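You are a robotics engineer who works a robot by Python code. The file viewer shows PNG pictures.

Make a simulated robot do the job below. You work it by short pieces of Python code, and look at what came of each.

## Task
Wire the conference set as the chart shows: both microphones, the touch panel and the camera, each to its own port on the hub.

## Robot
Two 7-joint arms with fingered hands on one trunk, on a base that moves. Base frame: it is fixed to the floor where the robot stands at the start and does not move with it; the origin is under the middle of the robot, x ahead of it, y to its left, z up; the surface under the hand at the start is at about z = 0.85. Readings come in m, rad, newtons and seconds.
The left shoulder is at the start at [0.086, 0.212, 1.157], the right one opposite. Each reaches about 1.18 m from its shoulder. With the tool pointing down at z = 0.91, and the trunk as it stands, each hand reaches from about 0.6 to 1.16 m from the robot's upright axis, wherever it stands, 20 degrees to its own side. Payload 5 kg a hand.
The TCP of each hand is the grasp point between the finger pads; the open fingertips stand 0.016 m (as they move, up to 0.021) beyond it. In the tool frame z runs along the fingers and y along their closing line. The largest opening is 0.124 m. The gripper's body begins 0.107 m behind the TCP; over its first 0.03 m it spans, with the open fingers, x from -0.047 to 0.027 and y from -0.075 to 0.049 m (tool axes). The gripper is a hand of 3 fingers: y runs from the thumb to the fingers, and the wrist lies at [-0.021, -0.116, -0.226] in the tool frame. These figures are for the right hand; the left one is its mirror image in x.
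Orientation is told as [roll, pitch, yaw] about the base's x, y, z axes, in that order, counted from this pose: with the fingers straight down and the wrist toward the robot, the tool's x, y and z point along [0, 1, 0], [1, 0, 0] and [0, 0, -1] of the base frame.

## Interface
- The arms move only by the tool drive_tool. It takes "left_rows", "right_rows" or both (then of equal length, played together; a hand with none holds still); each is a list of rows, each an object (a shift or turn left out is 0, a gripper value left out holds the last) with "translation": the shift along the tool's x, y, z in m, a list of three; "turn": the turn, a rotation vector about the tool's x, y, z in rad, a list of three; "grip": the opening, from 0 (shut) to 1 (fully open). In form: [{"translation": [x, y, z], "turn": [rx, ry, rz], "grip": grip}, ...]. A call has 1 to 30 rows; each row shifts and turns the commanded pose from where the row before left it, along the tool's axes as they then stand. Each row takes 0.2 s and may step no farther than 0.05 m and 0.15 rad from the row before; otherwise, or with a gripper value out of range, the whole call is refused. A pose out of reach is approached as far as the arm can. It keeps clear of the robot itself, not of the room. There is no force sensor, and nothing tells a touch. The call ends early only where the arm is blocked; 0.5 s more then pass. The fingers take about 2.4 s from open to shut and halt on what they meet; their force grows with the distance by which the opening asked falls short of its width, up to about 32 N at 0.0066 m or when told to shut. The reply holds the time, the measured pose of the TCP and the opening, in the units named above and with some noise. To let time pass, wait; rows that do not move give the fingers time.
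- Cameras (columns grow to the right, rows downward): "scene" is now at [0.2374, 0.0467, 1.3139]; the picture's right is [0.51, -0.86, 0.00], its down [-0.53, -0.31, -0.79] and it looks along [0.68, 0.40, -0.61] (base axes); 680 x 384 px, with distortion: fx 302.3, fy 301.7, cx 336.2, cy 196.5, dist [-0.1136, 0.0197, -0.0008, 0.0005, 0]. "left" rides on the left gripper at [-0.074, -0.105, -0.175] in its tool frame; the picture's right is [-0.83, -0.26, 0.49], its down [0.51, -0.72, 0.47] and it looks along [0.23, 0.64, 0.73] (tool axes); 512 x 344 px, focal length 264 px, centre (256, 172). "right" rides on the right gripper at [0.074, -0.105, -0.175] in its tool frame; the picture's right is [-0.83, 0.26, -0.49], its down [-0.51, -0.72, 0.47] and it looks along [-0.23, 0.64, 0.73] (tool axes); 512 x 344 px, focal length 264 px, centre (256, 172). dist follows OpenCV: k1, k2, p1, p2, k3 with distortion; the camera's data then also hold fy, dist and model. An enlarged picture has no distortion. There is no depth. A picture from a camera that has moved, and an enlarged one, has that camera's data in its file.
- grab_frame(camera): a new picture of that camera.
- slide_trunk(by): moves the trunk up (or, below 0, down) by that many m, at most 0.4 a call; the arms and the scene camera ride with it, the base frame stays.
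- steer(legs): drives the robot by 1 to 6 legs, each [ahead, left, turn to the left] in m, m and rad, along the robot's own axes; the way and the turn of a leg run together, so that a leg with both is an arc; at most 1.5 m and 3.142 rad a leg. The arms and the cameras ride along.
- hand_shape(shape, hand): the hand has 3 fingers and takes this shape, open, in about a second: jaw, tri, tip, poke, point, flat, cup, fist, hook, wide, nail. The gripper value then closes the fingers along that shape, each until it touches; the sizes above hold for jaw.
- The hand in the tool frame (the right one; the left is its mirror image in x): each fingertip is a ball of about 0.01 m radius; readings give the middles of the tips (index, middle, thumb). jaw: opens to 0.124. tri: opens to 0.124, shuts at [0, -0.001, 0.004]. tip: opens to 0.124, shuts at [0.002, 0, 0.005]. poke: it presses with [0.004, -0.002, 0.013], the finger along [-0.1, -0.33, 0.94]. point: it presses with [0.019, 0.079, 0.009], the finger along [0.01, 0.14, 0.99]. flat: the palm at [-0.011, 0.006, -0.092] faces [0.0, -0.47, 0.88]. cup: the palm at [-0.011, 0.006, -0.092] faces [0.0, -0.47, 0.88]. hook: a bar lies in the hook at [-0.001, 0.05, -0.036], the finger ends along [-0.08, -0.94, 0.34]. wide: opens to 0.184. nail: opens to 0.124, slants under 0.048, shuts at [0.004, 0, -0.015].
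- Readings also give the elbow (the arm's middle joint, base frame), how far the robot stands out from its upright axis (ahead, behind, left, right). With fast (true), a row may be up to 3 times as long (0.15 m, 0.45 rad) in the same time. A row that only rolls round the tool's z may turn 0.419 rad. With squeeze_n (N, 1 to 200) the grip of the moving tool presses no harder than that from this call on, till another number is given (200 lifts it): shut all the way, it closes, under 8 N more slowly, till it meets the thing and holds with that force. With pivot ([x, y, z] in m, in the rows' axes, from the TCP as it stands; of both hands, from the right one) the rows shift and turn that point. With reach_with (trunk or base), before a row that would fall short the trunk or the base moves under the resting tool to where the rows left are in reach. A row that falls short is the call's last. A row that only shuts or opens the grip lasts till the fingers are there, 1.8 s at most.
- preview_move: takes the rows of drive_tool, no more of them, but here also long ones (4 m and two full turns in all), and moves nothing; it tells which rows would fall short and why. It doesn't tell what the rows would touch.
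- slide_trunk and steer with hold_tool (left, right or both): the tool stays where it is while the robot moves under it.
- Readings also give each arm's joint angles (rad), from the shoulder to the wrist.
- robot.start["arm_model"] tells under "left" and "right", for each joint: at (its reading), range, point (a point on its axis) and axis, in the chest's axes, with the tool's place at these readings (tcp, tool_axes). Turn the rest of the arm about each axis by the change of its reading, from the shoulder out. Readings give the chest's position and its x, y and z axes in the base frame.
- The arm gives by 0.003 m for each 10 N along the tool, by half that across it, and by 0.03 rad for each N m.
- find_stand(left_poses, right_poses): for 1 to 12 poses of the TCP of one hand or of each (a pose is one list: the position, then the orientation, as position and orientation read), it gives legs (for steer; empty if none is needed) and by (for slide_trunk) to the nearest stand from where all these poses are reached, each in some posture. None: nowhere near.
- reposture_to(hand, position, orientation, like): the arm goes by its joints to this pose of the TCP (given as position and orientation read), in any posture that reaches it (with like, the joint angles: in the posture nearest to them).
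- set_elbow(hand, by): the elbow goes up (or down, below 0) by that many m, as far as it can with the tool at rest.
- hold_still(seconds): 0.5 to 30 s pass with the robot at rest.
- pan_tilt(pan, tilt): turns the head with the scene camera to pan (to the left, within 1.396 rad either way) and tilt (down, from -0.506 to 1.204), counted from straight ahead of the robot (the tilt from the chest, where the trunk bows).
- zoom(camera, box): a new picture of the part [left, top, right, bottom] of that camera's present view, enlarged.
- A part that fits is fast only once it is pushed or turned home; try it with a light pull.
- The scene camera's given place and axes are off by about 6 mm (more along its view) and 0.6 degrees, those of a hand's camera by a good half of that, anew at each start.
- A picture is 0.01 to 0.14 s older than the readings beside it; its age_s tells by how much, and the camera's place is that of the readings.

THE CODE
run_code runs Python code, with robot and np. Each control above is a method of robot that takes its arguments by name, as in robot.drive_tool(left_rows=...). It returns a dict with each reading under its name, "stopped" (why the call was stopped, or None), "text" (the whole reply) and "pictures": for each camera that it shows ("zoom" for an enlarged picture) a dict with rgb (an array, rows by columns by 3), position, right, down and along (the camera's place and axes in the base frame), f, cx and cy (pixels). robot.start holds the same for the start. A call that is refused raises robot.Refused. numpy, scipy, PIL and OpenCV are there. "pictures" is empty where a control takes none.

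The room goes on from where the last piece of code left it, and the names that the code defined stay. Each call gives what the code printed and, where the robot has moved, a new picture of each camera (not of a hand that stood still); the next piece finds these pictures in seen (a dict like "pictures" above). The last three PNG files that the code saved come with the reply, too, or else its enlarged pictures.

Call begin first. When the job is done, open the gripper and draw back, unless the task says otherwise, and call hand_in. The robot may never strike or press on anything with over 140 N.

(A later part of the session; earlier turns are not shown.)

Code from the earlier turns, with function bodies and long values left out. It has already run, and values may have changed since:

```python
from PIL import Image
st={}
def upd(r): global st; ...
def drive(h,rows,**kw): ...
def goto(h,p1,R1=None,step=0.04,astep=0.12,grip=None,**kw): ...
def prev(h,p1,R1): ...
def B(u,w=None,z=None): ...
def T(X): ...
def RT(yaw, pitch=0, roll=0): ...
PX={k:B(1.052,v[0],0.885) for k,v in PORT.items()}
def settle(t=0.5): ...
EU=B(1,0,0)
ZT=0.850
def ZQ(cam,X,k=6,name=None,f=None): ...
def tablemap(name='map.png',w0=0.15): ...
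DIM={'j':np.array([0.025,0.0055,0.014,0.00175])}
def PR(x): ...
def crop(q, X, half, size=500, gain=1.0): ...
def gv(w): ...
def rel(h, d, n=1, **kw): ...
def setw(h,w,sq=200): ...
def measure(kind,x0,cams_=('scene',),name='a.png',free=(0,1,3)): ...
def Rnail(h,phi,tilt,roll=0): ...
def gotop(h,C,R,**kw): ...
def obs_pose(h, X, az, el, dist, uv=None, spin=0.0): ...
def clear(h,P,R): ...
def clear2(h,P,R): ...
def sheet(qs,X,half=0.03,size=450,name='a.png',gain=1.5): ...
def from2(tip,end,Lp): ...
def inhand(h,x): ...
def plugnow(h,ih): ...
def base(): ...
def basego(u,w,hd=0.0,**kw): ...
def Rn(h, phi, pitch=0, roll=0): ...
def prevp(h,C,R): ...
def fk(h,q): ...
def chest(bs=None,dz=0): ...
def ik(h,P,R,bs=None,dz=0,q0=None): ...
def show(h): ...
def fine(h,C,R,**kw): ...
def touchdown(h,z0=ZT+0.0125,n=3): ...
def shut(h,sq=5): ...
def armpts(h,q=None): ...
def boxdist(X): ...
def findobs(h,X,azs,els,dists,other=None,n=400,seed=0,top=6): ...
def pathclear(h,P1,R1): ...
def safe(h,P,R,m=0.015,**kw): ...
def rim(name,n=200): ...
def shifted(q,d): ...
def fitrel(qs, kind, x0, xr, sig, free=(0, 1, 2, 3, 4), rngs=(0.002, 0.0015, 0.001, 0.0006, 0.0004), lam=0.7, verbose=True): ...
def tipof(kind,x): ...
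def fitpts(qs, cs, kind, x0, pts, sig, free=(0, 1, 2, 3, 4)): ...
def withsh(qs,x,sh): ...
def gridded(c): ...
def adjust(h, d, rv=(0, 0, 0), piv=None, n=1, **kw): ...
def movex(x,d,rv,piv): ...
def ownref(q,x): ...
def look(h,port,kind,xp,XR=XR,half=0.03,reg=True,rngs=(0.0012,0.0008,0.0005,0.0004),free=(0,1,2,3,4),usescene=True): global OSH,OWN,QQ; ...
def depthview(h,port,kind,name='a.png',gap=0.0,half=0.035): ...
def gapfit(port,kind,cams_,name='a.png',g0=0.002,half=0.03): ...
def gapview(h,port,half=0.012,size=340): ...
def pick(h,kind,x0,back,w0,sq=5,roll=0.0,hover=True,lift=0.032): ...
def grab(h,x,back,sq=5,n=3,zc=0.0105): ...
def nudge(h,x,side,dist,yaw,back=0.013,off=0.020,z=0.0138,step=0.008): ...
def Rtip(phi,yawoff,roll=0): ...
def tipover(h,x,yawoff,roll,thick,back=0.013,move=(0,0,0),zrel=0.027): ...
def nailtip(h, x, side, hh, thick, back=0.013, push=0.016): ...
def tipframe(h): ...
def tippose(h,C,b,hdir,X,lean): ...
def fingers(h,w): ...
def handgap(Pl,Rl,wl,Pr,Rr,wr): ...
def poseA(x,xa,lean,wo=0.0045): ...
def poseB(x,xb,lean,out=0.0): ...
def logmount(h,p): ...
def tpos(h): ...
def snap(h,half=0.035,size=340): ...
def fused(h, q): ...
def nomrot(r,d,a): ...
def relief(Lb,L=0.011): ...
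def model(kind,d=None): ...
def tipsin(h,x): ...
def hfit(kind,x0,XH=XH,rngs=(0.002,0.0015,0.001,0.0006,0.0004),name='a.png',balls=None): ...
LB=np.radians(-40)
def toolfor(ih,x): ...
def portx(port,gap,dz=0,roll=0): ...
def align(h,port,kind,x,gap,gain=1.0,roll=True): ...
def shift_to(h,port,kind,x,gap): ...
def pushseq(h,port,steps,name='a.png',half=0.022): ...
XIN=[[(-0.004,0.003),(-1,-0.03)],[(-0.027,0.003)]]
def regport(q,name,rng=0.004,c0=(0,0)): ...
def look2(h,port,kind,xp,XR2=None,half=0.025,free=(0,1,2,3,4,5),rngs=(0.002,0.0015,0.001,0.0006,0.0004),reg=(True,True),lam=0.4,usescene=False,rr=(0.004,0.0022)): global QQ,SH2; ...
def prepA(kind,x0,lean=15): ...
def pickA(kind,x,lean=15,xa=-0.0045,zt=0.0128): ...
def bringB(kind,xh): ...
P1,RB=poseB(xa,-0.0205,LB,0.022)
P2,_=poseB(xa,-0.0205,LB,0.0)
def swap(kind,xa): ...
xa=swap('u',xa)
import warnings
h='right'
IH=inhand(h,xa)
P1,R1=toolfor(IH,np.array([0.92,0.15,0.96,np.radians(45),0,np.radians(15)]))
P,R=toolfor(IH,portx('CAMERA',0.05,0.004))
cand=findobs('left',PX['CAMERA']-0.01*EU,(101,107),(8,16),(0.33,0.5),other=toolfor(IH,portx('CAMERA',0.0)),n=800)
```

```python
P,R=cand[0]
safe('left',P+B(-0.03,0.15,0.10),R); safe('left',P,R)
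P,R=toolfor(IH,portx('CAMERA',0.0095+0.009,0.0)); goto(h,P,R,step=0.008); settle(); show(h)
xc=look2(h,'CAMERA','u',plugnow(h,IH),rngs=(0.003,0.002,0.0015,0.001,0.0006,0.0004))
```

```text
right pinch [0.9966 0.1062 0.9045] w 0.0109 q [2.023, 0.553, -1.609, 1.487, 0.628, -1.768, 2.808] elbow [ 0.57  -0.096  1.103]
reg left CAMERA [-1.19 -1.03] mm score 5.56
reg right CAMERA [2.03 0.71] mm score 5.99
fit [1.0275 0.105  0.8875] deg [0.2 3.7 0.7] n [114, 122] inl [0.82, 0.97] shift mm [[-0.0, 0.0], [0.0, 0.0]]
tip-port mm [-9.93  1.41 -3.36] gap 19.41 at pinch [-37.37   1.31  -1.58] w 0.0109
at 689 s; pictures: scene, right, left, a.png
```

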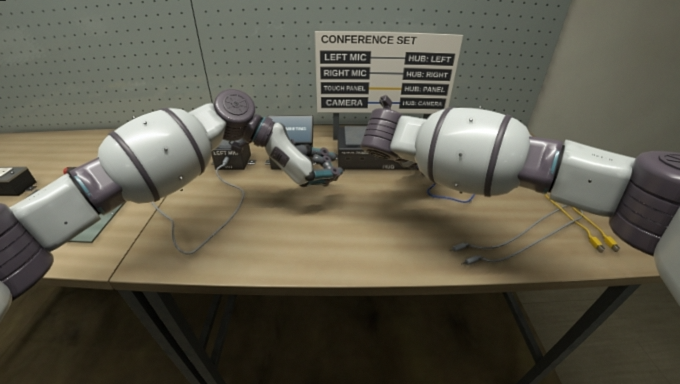

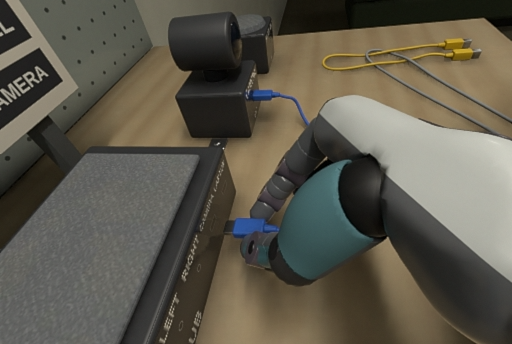

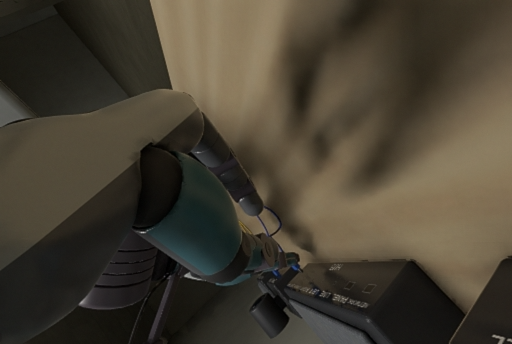

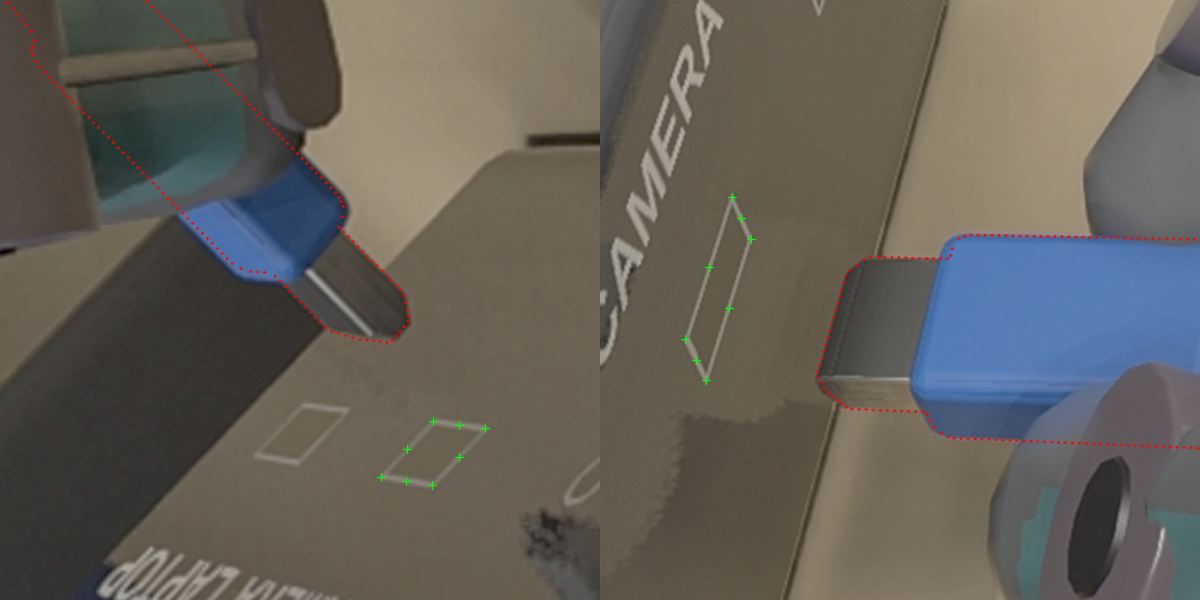

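```python
xc=look2(h,'CAMERA','u',align(h,'CAMERA','u',xc,0.004),rr=(0.003,0.003))
xc=look2(h,'CAMERA','u',shift_to(h,'CAMERA','u',xc,0.002),rngs=(0.0015,0.001,0.0006,0.0004),rr=(0.003,0.003))
```

```text
reg left CAMERA [-1.38 -1.05] mm score 5.68
reg right CAMERA [1.19 0.34] mm score 6.0
fit [1.0341 0.1039 0.8908] deg [0.1 0.1 1.4] n [114, 131] inl [0.93, 0.98] shift mm [[-0.0, -0.0], [-0.0, -0.0]]
tip-port mm [-3.36  0.3   0.47] gap 12.86 at pinch [-30.86   0.25   0.5 ] w 0.0109
reg left CAMERA [ 0.07 -1.81] mm score 3.67
reg right CAMERA [0.67 0.16] mm score 4.78
fit [1.0368 0.1043 0.8903] deg [0.4 0.2 0.4] n [113, 131] inl [0.92, 0.98] shift mm [[-0.01, -0.02], [-0.02, -0.0]]
tip-port mm [-0.64  0.8  -0.03] gap 10.14 at pinch [-28.14   0.61   0.06] w 0.011
at 692 s; pictures: scene, right, a.png
```

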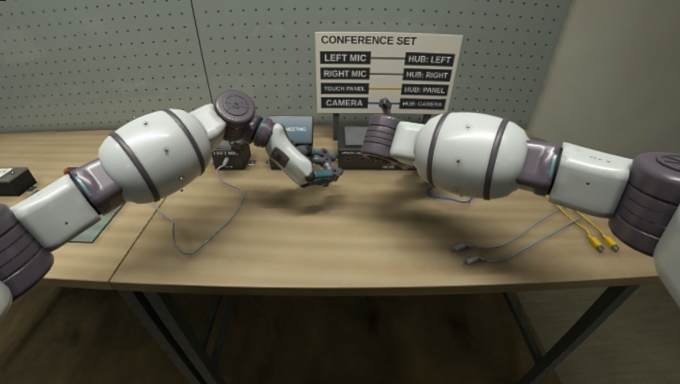

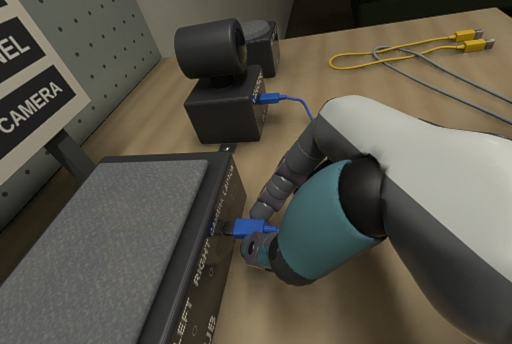

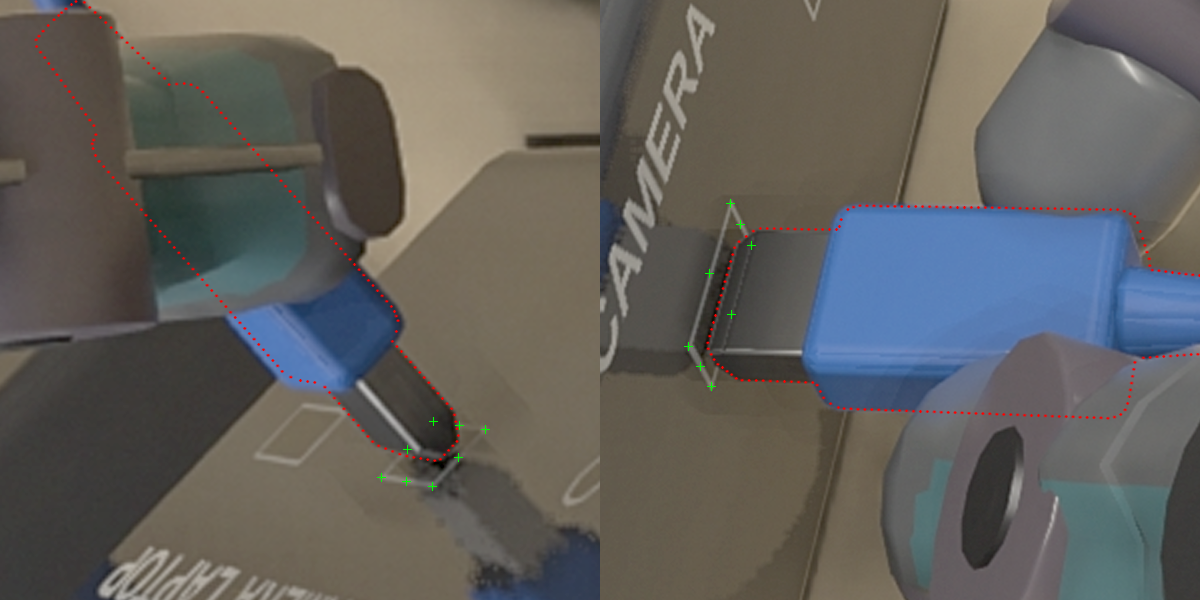

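```python
adjust(h,[0,-0.0005,0]); pushseq(h,'CAMERA',[0.004],'b.png')
drive(h,[{'grip':0.0}]*3,squeeze_n=20); adjust(h,[0.005,0.0007,-0.0008],n=5); settle()
xc=look2(h,'CAMERA','u',portx('CAMERA',0.004),XIN,rr=(0.003,0.0022))
```

```text
0.004 [1.0194 0.1041 0.891 ] 0.0105 [0.0029, 0.0131, 0.0051] [0.0001, -0.0157, 0.0026]
reg left CAMERA [-1.49 -2.62] mm score 2.45
reg right CAMERA [ 0.52 -0.62] mm score 3.61
fit [1.0408 0.1039 0.8902] deg [-0.2 -2.6 -3. ] n [58, 128] inl [0.88, 0.88] shift mm [[-0.0, -0.0], [-0.0, 0.0]]
tip-port mm [3.41 0.33 0.36] gap 6.08 at pinch [-24.06   0.43  -0.87] w 0.0094
at 697 s; pictures: scene, right, b.png, a.png
```

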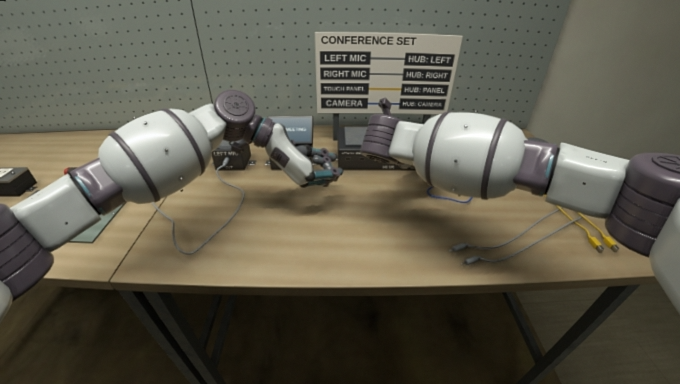

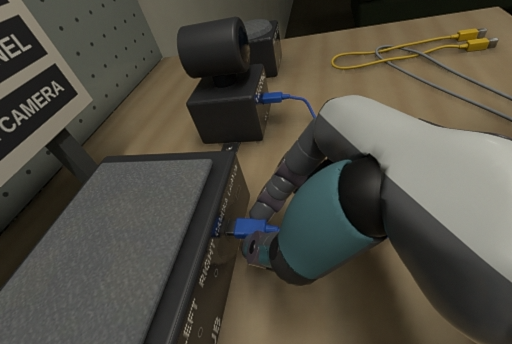

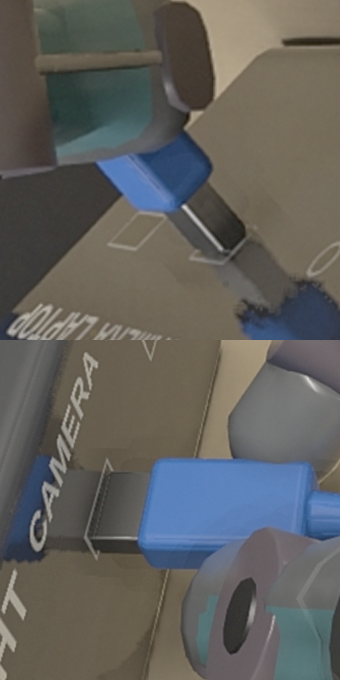

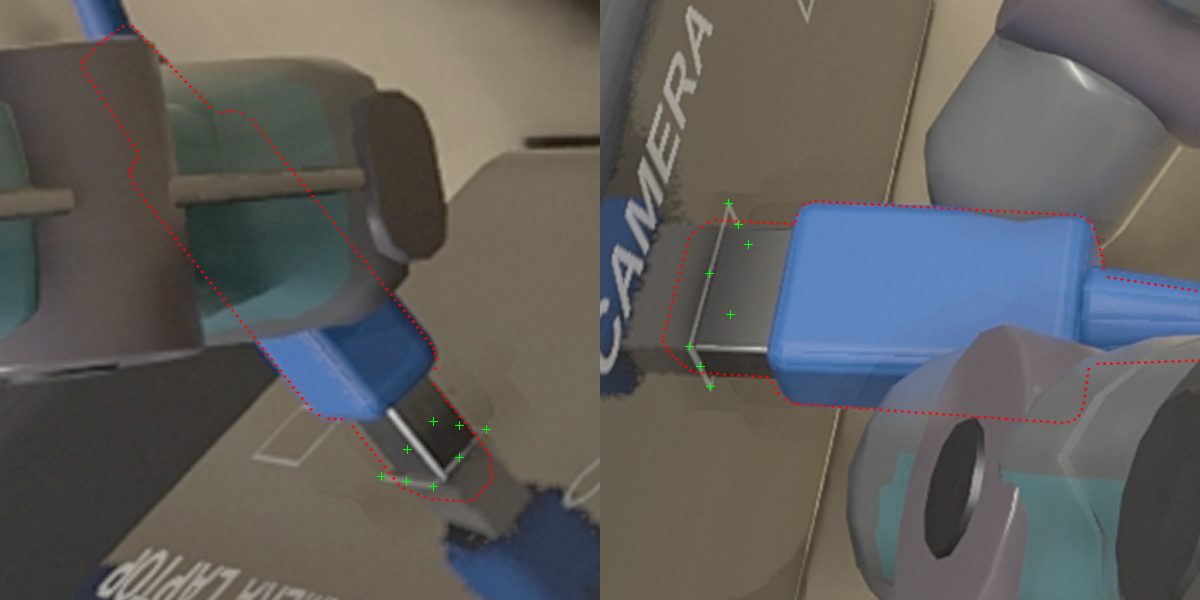

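```python
def servo_in(h,port,kind,x,step,k=0.8):
    P,Rp=PR(x); e=T(P-0.018*Rp[:,0]-PX[port]); c=np.clip(-e[1:]*k,-0.0015,0.0015)
    adjust(h,[step,c[0],c[1]],n=3); settle()
    xp=x.copy(); xp[0]=min(xp[0]+step*0.6,T(PX[port])[0]); xp[3:]*=0.5
    return look2(h,port,kind,xp,XIN,rr=(0.003,0.0022))
xc=servo_in(h,'CAMERA','u',xc,0.003)
xc=servo_in(h,'CAMERA','u',xc,0.003)
```

```text
reg left CAMERA [ 1.79 -0.79] mm score 3.02
reg right CAMERA [ 1.34 -1.02] mm score 3.46
fit [1.0424 0.1041 0.8915] deg [ 5.9 -7.8 -1.2] n [40, 140] inl [0.78, 0.88] shift mm [[-0.0, -0.0], [-0.0, -0.0]]
tip-port mm [4.83 1.45 2.46] gap 4.53 at pinch [-22.27  -1.34  -1.27] w 0.009
reg left CAMERA [-1.6  -2.73] mm score 2.89
reg right CAMERA [ 1.35 -0.89] mm score 2.64
fit [1.0459 0.1054 0.8912] deg [ 0.6 -2.5 -3.8] n [47, 110] inl [0.89, 0.84] shift mm [[-0.0, -0.01], [-0.01, -0.0]]
tip-port mm [8.44 1.94 1.38] gap 1.05 at pinch [-19.03   1.65   0.17] w 0.0091
at 700 s; pictures: scene, right, a.png
```

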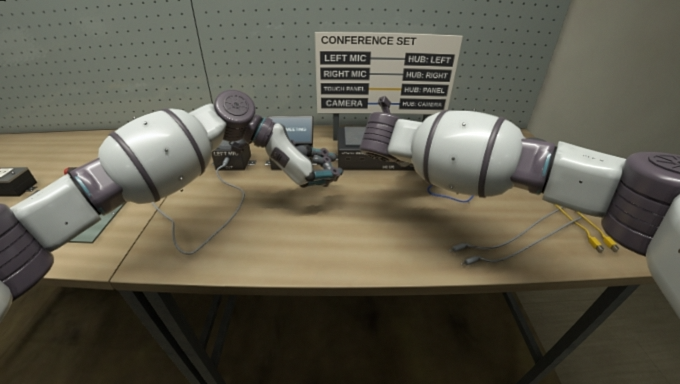

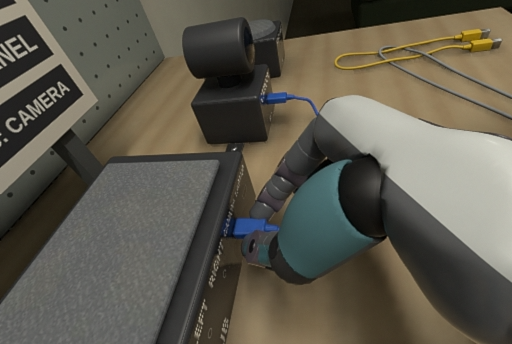

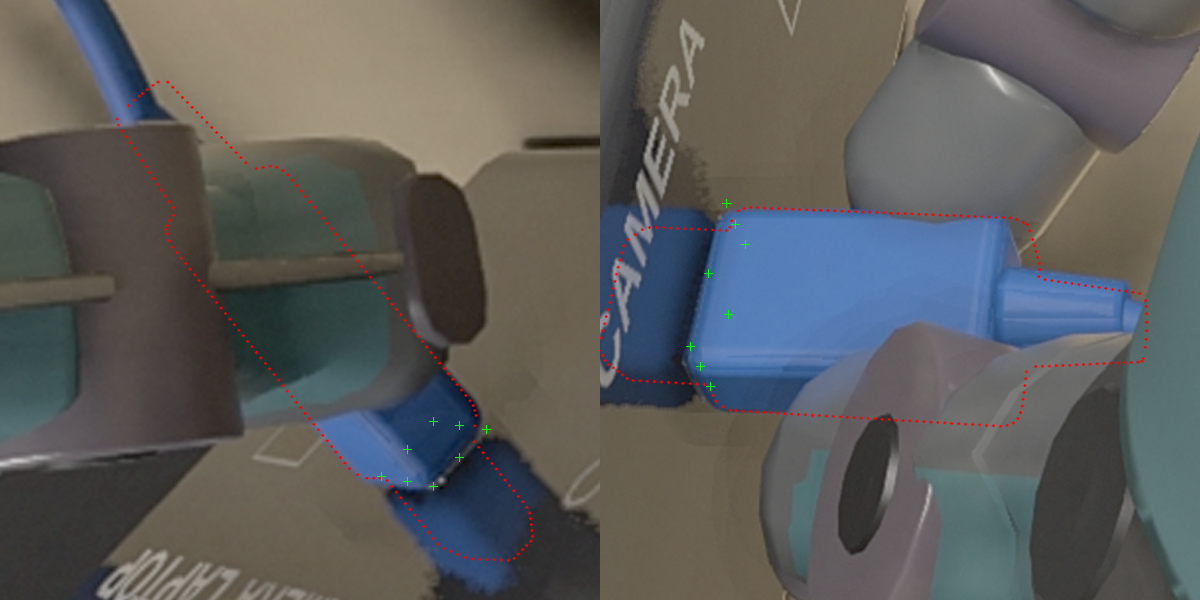

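```python
def release(h,port,w,name='a.png'):
    o='left' if h=='right' else 'right'
    setw(h,w); drive(h,[{'translation':[0,0,-0.008]}]*4); settle()
    X=PX[port]-0.012*EU
    Image.fromarray(np.hstack([crop(ZQ(o,X),X,0.022,500,1.6)['rgb'],crop(ZQ(h,X,4),X,0.025,500,1.6)['rgb']])).save(name)
adjust(h,[0,-0.0007,-0.0007]); pushseq(h,'CAMERA',[0.003,-0.0075,-0.0015],'b.png'); release(h,'CAMERA',0.026)
```

```text
0.003 [1.0279 0.1036 0.8914] 0.009 [0.0034, 0.0136, 0.0058] [-0.0005, -0.0145, 0.0034]
-0.0075 [1.0259 0.1046 0.89  ] 0.009 [0.0034, 0.0136, 0.0058] [0.0008, -0.0165, 0.0024]
-0.0015 [1.0259 0.1054 0.8896] 0.0086 [0.0034, 0.0136, 0.0058] [0.0024, -0.0165, 0.0029]
at 709 s; pictures: scene, right, b.png, a.png
```

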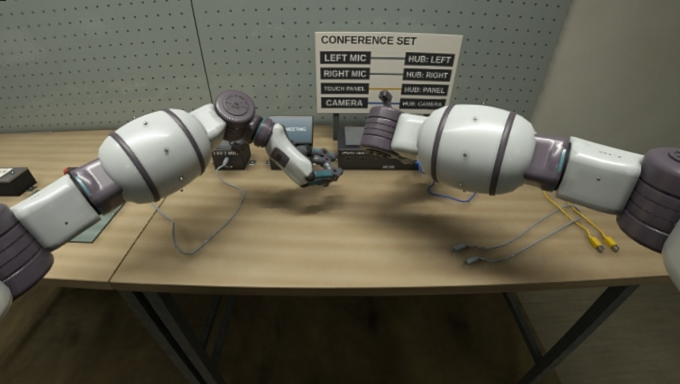

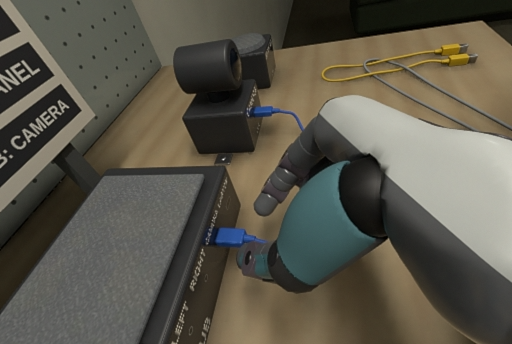

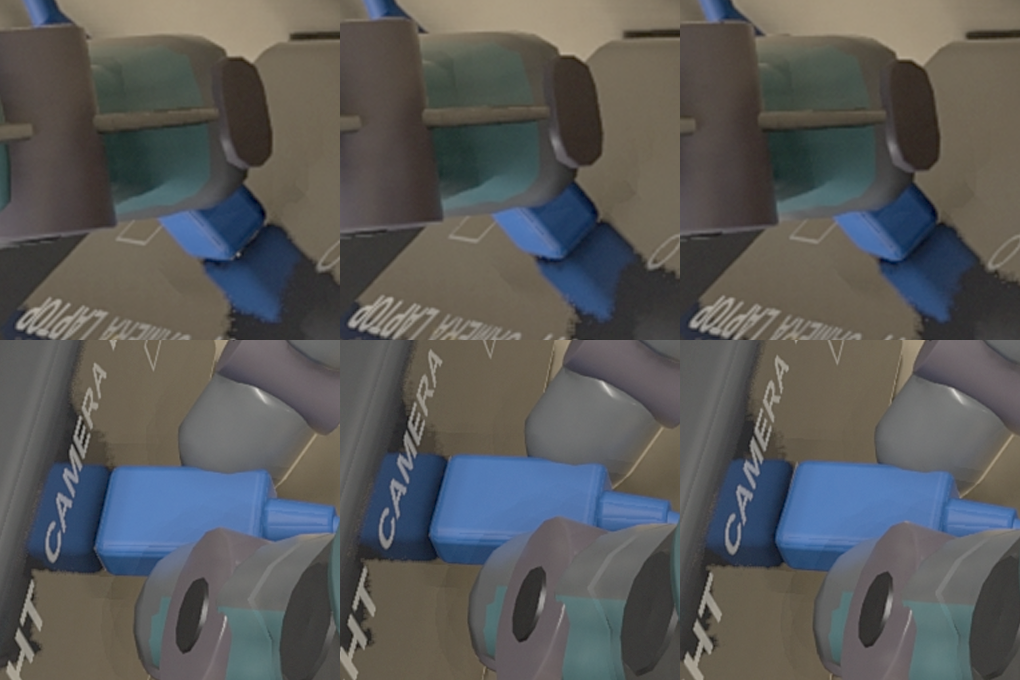

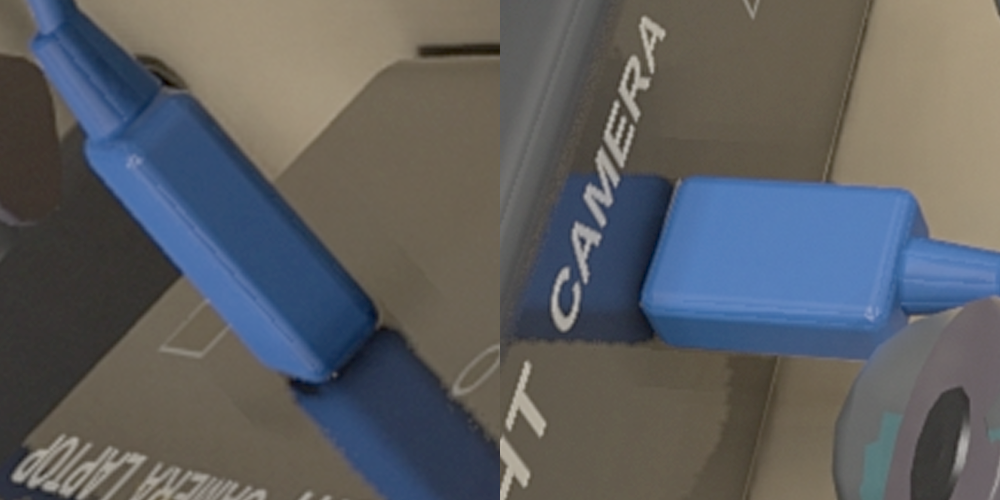

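```python
rel('right',[-0.05,-0.02,0.09],4); safe('right',B(0.76,-0.10,1.08),RT(0.0))
rel('left',[-0.08,0.12,0.10],5); safe('left',B(0.74,0.72,1.10),RT(0.0,-0.2))
basego(0.05,0.03)
tablemap(w0=0.05)
xy1=measure('e',[0.7267,-0.2503,ZT+0.007,np.pi,0,np.pi/2],('scene',),'a.png')
xy2=measure('e',[0.7255,-0.2905,ZT+0.007,np.pi,0,np.pi/2],('scene',),'b.png')
for hh,R in [('right',Rn('right',np.pi)),('right',Rnail('right',np.pi,0))]:
    q_,e,pts=ik(hh,B(0.735,-0.29,0.85),R); print(q_.round(2),round(e,2),pts.round(2).ravel(),prev(hh,B(0.735,-0.29,0.87),R)[:60])
```

```text
base [0.0523 0.0236 0.004 ]
fit [ 0.7272 -0.2514  0.857 ] deg [179.2   0.   90. ] n [144] inl [0.9] 
fit [ 0.7267 -0.2914  0.857 ] deg [179.2   0.   90. ] n [134] inl [0.86] 
[ 1.8   1.17 -1.35  1.71  2.06 -1.15 -1.14] 0.0 [ 0.35 -0.61  1.1   0.75 -0.42  1.07] every row is in reach
right fingertips at the last pose, as 
[ 2.47  0.74 -2.23  1.91  1.39 -1.74  2.74] 0.0 [ 0.5  -0.49  1.27  0.72 -0.16  1.07] every row is in reach
right fingertips at the last pose, as
at 726 s; pictures: scene, right, left, map.png, a.png, b.png
```

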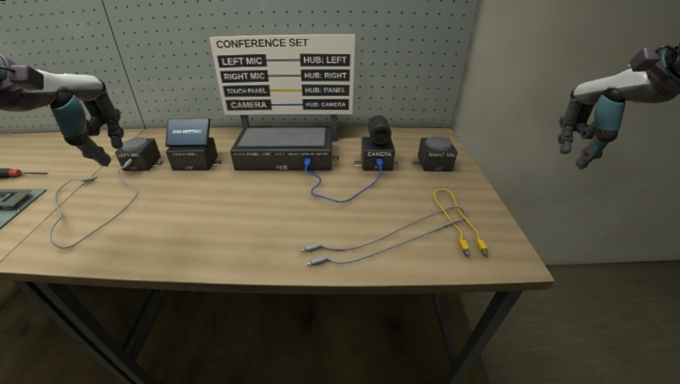

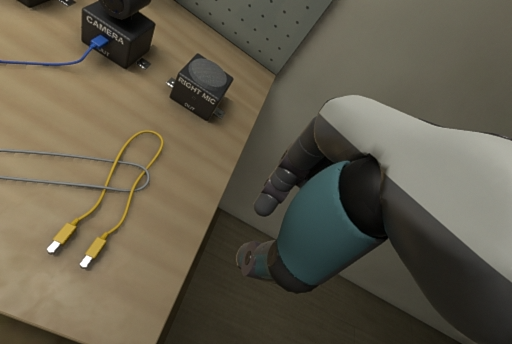

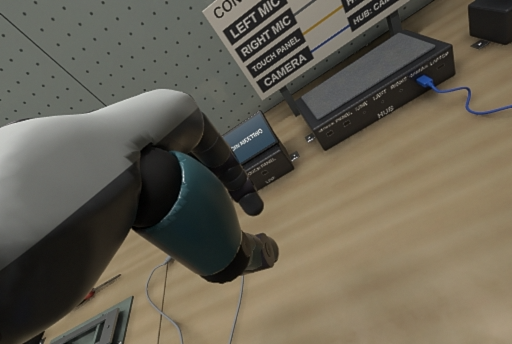

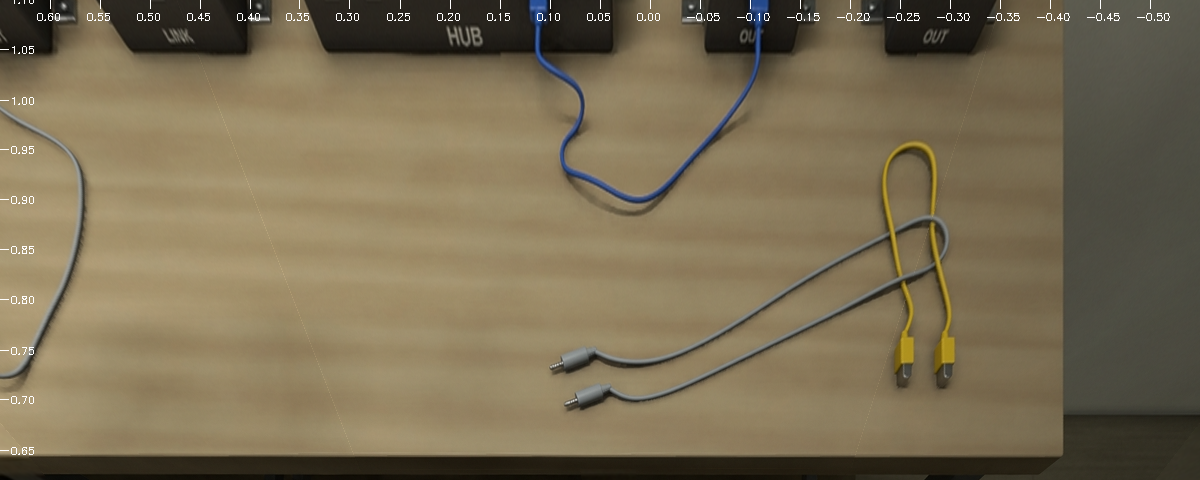

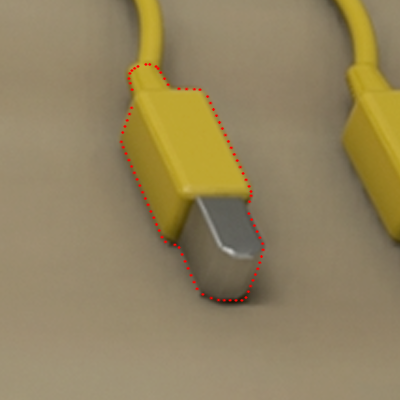

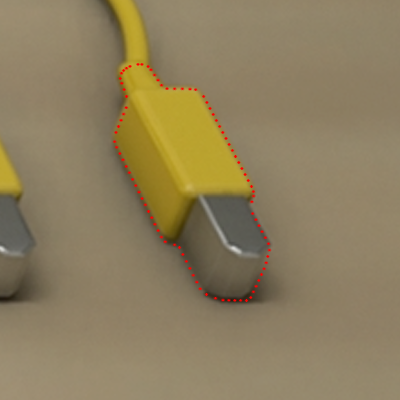

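```python
h='right'
nudge(h,xy1,-1,0.04,0.0,back=0.010,off=0.0195,z=0.0142)
rel(h,[0,0,0.03],1)
xy2=pick(h,'e',xy2,0.015,0.0235)
```

```text
[ 0.7479 -0.2675  0.8641  0.7349 -0.2727  0.8658]
right pinch [ 0.7611 -0.2942  0.9247] w 0.025 q [2.032, 1.134, -1.496, 1.639, 2.147, -1.204, -1.127] elbow [ 0.376 -0.606  1.134]
fit [ 0.7273 -0.2905  0.857 ] deg [180.5   0.   90. ] n [169] inl [0.96]
at 746 s; pictures: scene, right, a.png
```

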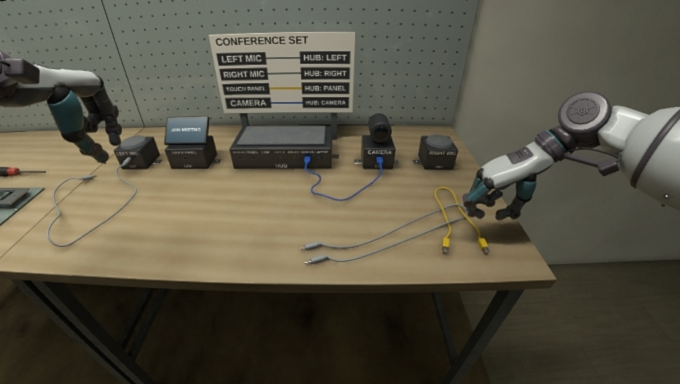

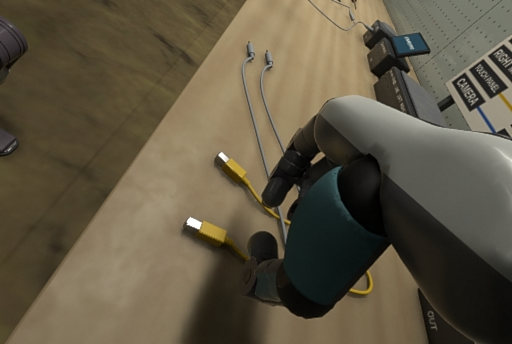

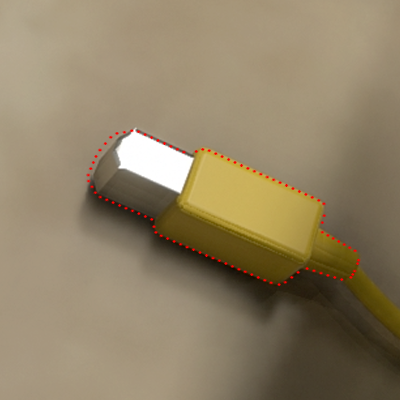

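```python
grab(h,xy2,0.016)
assert st[h+'_grip_width']>0.004
gotop(h,B(0.78,-0.30,0.98),Rn(h,np.pi),step=0.012); settle(); ZQ('scene',B(0.83,-0.25,0.9),3,'b.png')
gotop(h,B(0.80,-0.30,1.08),Rn(h,np.pi),step=0.012); settle(); ZQ('scene',B(0.83,-0.25,0.93),3,'c.png'); print(st[h+'_grip_width'])
```

```text
aim [ 0.7433 -0.2904  0.8605] [ 0.7429 -0.2904  0.8735]
down [0.0129 0.0106 0.0104 0.0104]
shut [0.0081, 0.008, 0.008, 0.008] [[0.0059, 0.0116, -0.0144], [-0.0131, -0.0037, -0.0675], [0.0036, -0.0167, -0.0168]] 0.01
0.008
0.0062 [[0.0059, 0.0116, -0.0144], [-0.0133, -0.003, -0.0708], [0.0036, -0.0167, -0.0168]]
0.0061
at 767 s; pictures: scene, right, a.png, b.png, c.png
```

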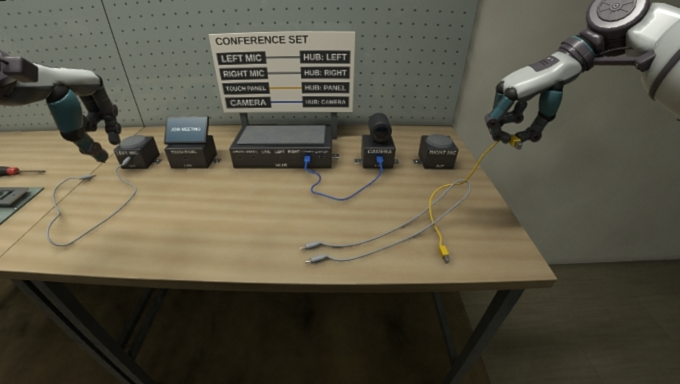

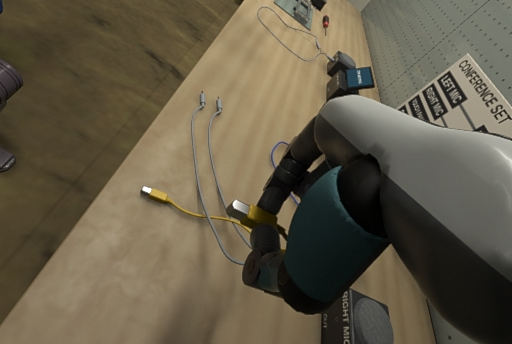

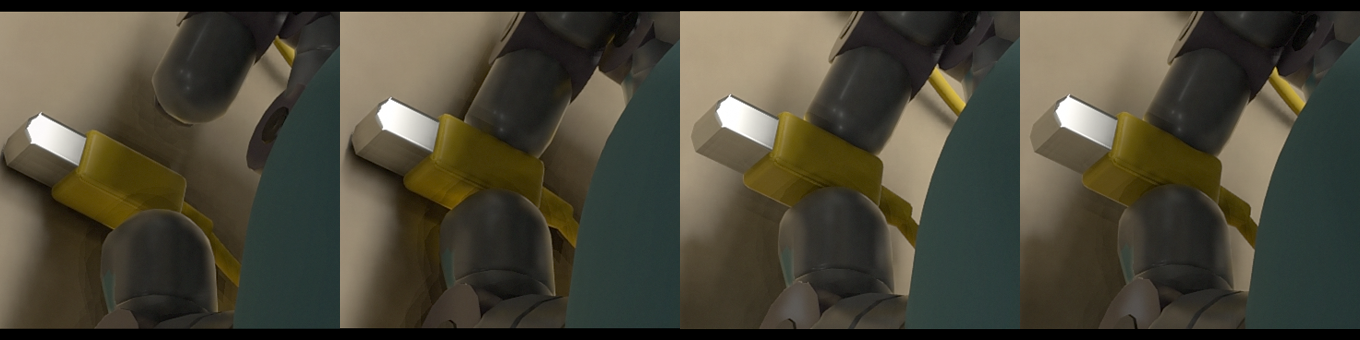

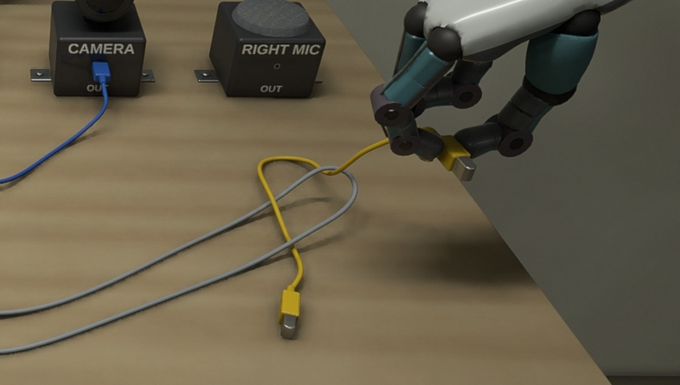

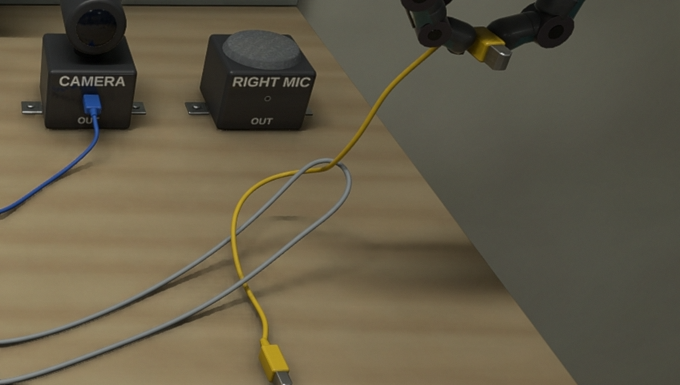

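```python
for C in [B(0.80,-0.28,1.20),B(0.80,-0.25,1.32)]:
    R=Rn(h,np.radians(160),np.radians(-25)); t=prevp(h,C,R); print(t)
    if t.startswith('every'): gotop(h,C,R,step=0.012); settle(1)
    ZQ('scene',B(0.80,-0.22,C[2]-0.2),2,'b.png' if C[2]<1.25 else 'c.png'); show(h)
```

```text
every row is in reach
right pinch [ 0.802  -0.2805  1.1985] w 0.0061 q [2.356, 0.923, -1.438, 1.26, 2.349, -1.614, -0.504] elbow [ 0.451 -0.549  1.23 ]
every row is in reach
right pinch [ 0.7981 -0.2485  1.3205] w 0.0061 q [2.508, 0.808, -1.422, 1.124, 2.395, -1.721, -0.401] elbow [ 0.47  -0.507  1.29 ]
at 775 s; pictures: scene, right, b.png, c.png
```

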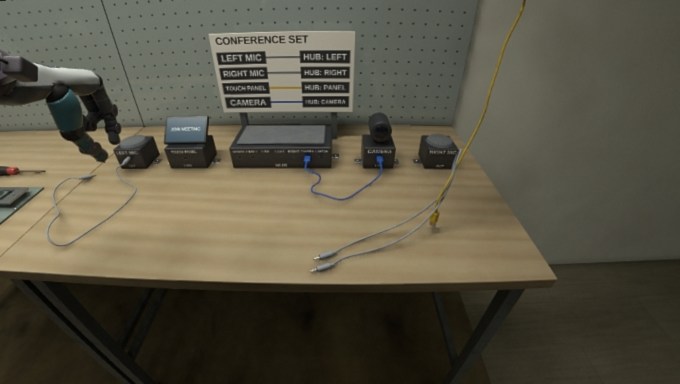

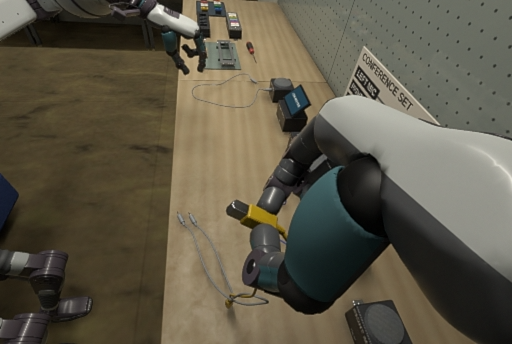

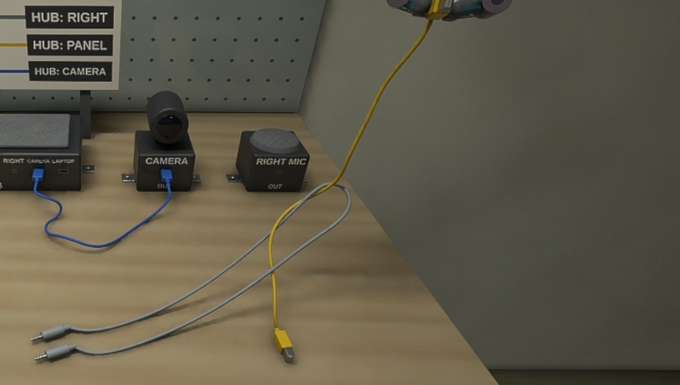

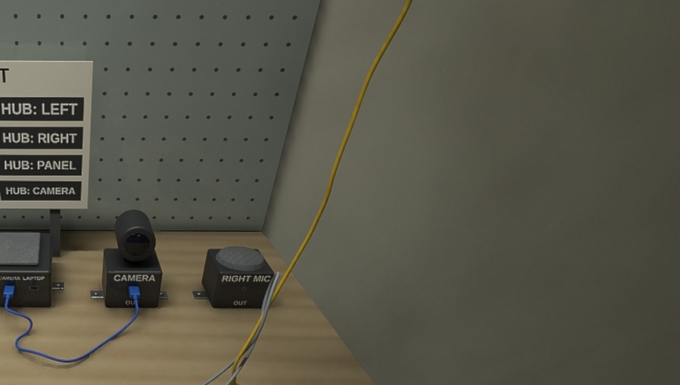

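```python
for C,n in [(B(0.84,-0.23,1.40),'b.png'),(B(0.85,-0.22,1.48),'c.png')]:
    R=Rn(h,np.radians(160),np.radians(-35),np.radians(15)); t=prevp(h,C,R); print(t)
    if t.startswith('every'): gotop(h,C,R,step=0.01); settle(1.5)
    ZQ('scene',B(0.82,-0.2,0.95),2.5,n); show(h)
```

```text
right hand would fall short: row 2 (row 2: joint 5, 6 at its end (1 is at the shoulder); short by 0.024 m and 0.087 rad; the last pose is in reach with the trunk moved by 0.1 m; with reach_with the robot looks for a place from which the rows are in reach)
right pinch [ 0.7981 -0.2485  1.3205] w 0.0061 q [2.508, 0.808, -1.422, 1.124, 2.395, -1.721, -0.401] elbow [ 0.47  -0.507  1.29 ]
right hand would fall short: row 2 (row 2: joint 5, 6 at its end (1 is at the shoulder); short by 0.073 m and 0.157 rad; no clear posture reaches the last pose from here; it does with the base 0.1 m ahead and 0.0 to the left and the trunk moved by 0.15; with reach_with the robot looks for a place from which the rows are in reach)
right pinch [ 0.7981 -0.2485  1.3205] w 0.0061 q [2.508, 0.808, -1.422, 1.124, 2.395, -1.721, -0.401] elbow [ 0.47  -0.507  1.29 ]
at 775 s; pictures: scene, b.png, c.png
```

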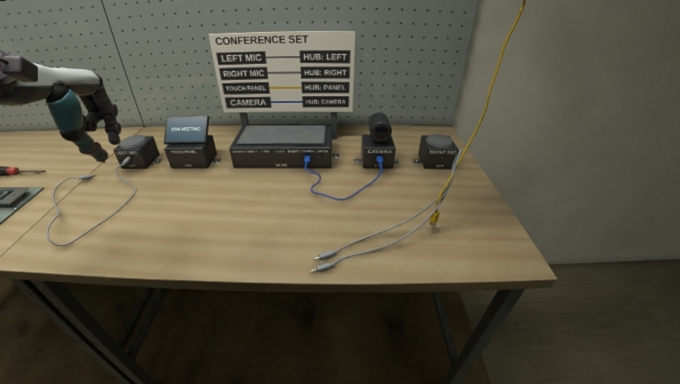

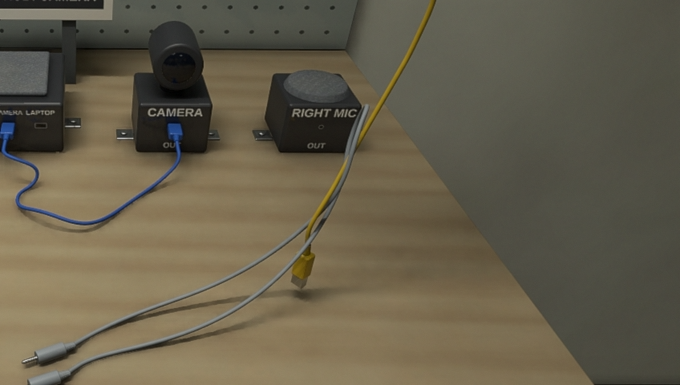

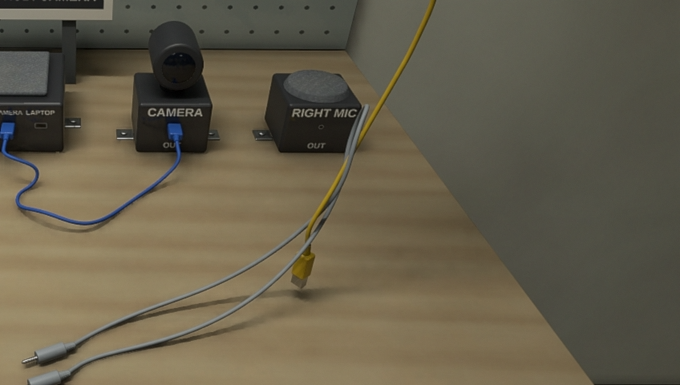

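```python
rel(h,[0.03,0.01,0],4)
for n in ['b.png','c.png']:
    upd(robot.slide_trunk(by=0.09)); settle(1.5); show(h); print(st['trunk travel left (down, up)'])
    ZQ('scene',B(0.82,-0.17,0.97),2.5,n)
```

```text
right pinch [ 0.8303 -0.2394  1.4119] w 0.0059 q [2.112, 0.557, -0.693, 0.92, 1.861, -2.014, -0.321] elbow [ 0.541 -0.42   1.302]
[-0.44, 0.123]
right pinch [ 0.8276 -0.2389  1.5012] w 0.0059 q [1.955, 0.485, -0.749, 0.714, 1.805, -2.018, -0.461] elbow [ 0.512 -0.388  1.43 ]
[-0.53, 0.033]
at 783 s; pictures: scene, right, left, b.png, c.png
```

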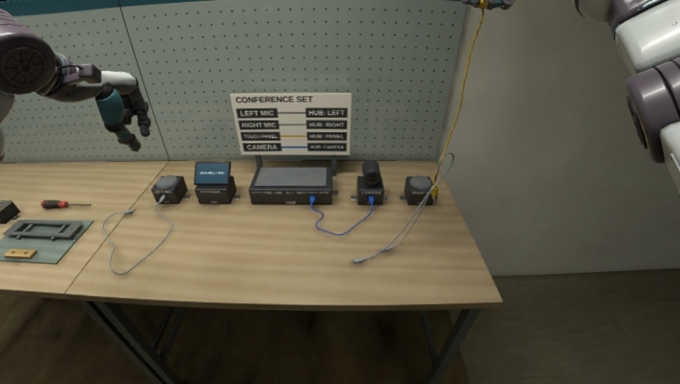

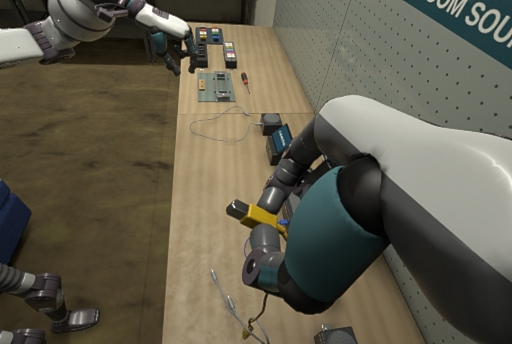

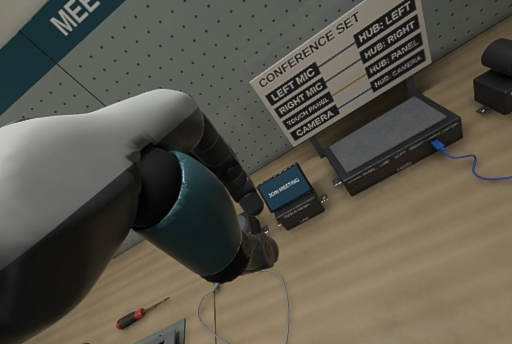

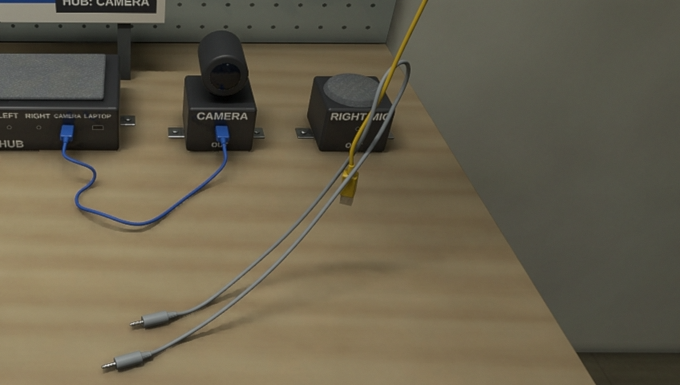

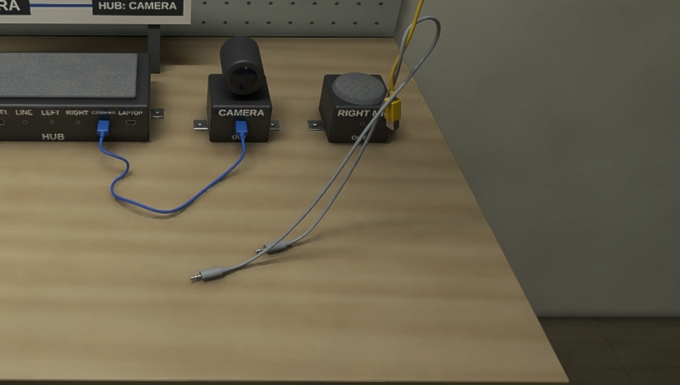

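```python
X=B(0.85,-0.235,1.10)
ZQ('scene',X,6,'a.png')
P,R=obs_pose('left',X,np.radians(100),np.radians(10),0.5,uv=(360,130),spin=0.8); print(T(P),pathclear('left',P,R),prev('left',P,R)[:100])
safe('left',P,R); settle(); ZQ('left',X,3,'b.png');
```

```text
[0.8958 0.0774 1.1925] (np.float64(0.248), np.float64(0.339)) every row is in reach
left fingertips at the last pose, as now bent (base frame): [[0.832, 0.328, 1.
at 788 s; pictures: scene, left, a.png, b.png
```

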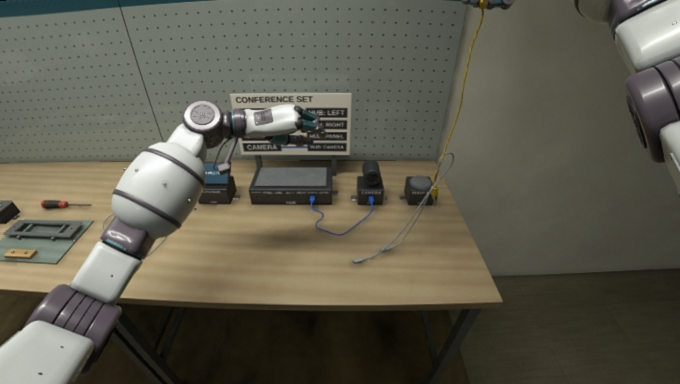

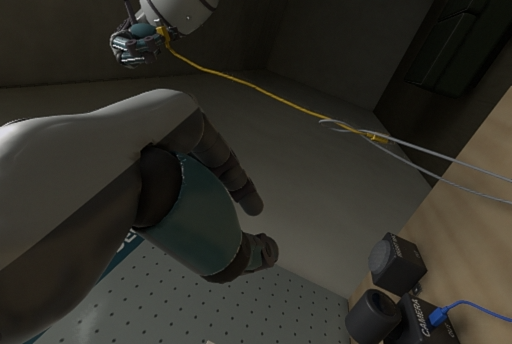

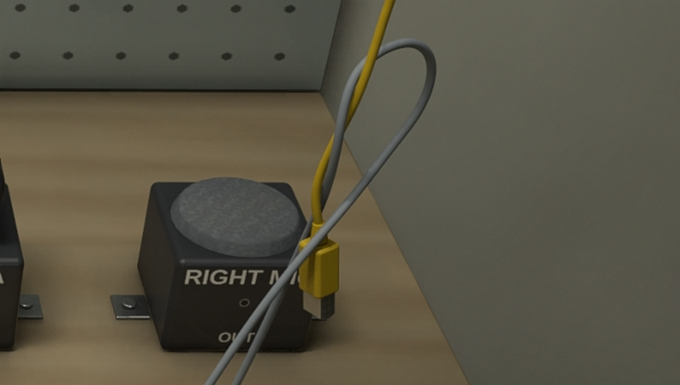

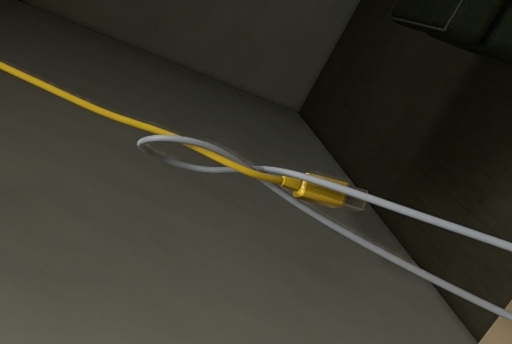

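```python
X=B(0.84,-0.21,1.0); qa=ZQ('scene',X,4); qb=fused('left',ZQ('left',X,2.5))
ca,cb=crop(qa,X,0.12,650,1.4),crop(qb,X,0.12,650,1.6)
ia,ib=gridded(ca),gridded(cb)
# epipolar lines of heights along the legs
Image.fromarray(np.hstack([ia,ib])).save('a.png')
```

```text
at 788 s; pictures: a.png
```

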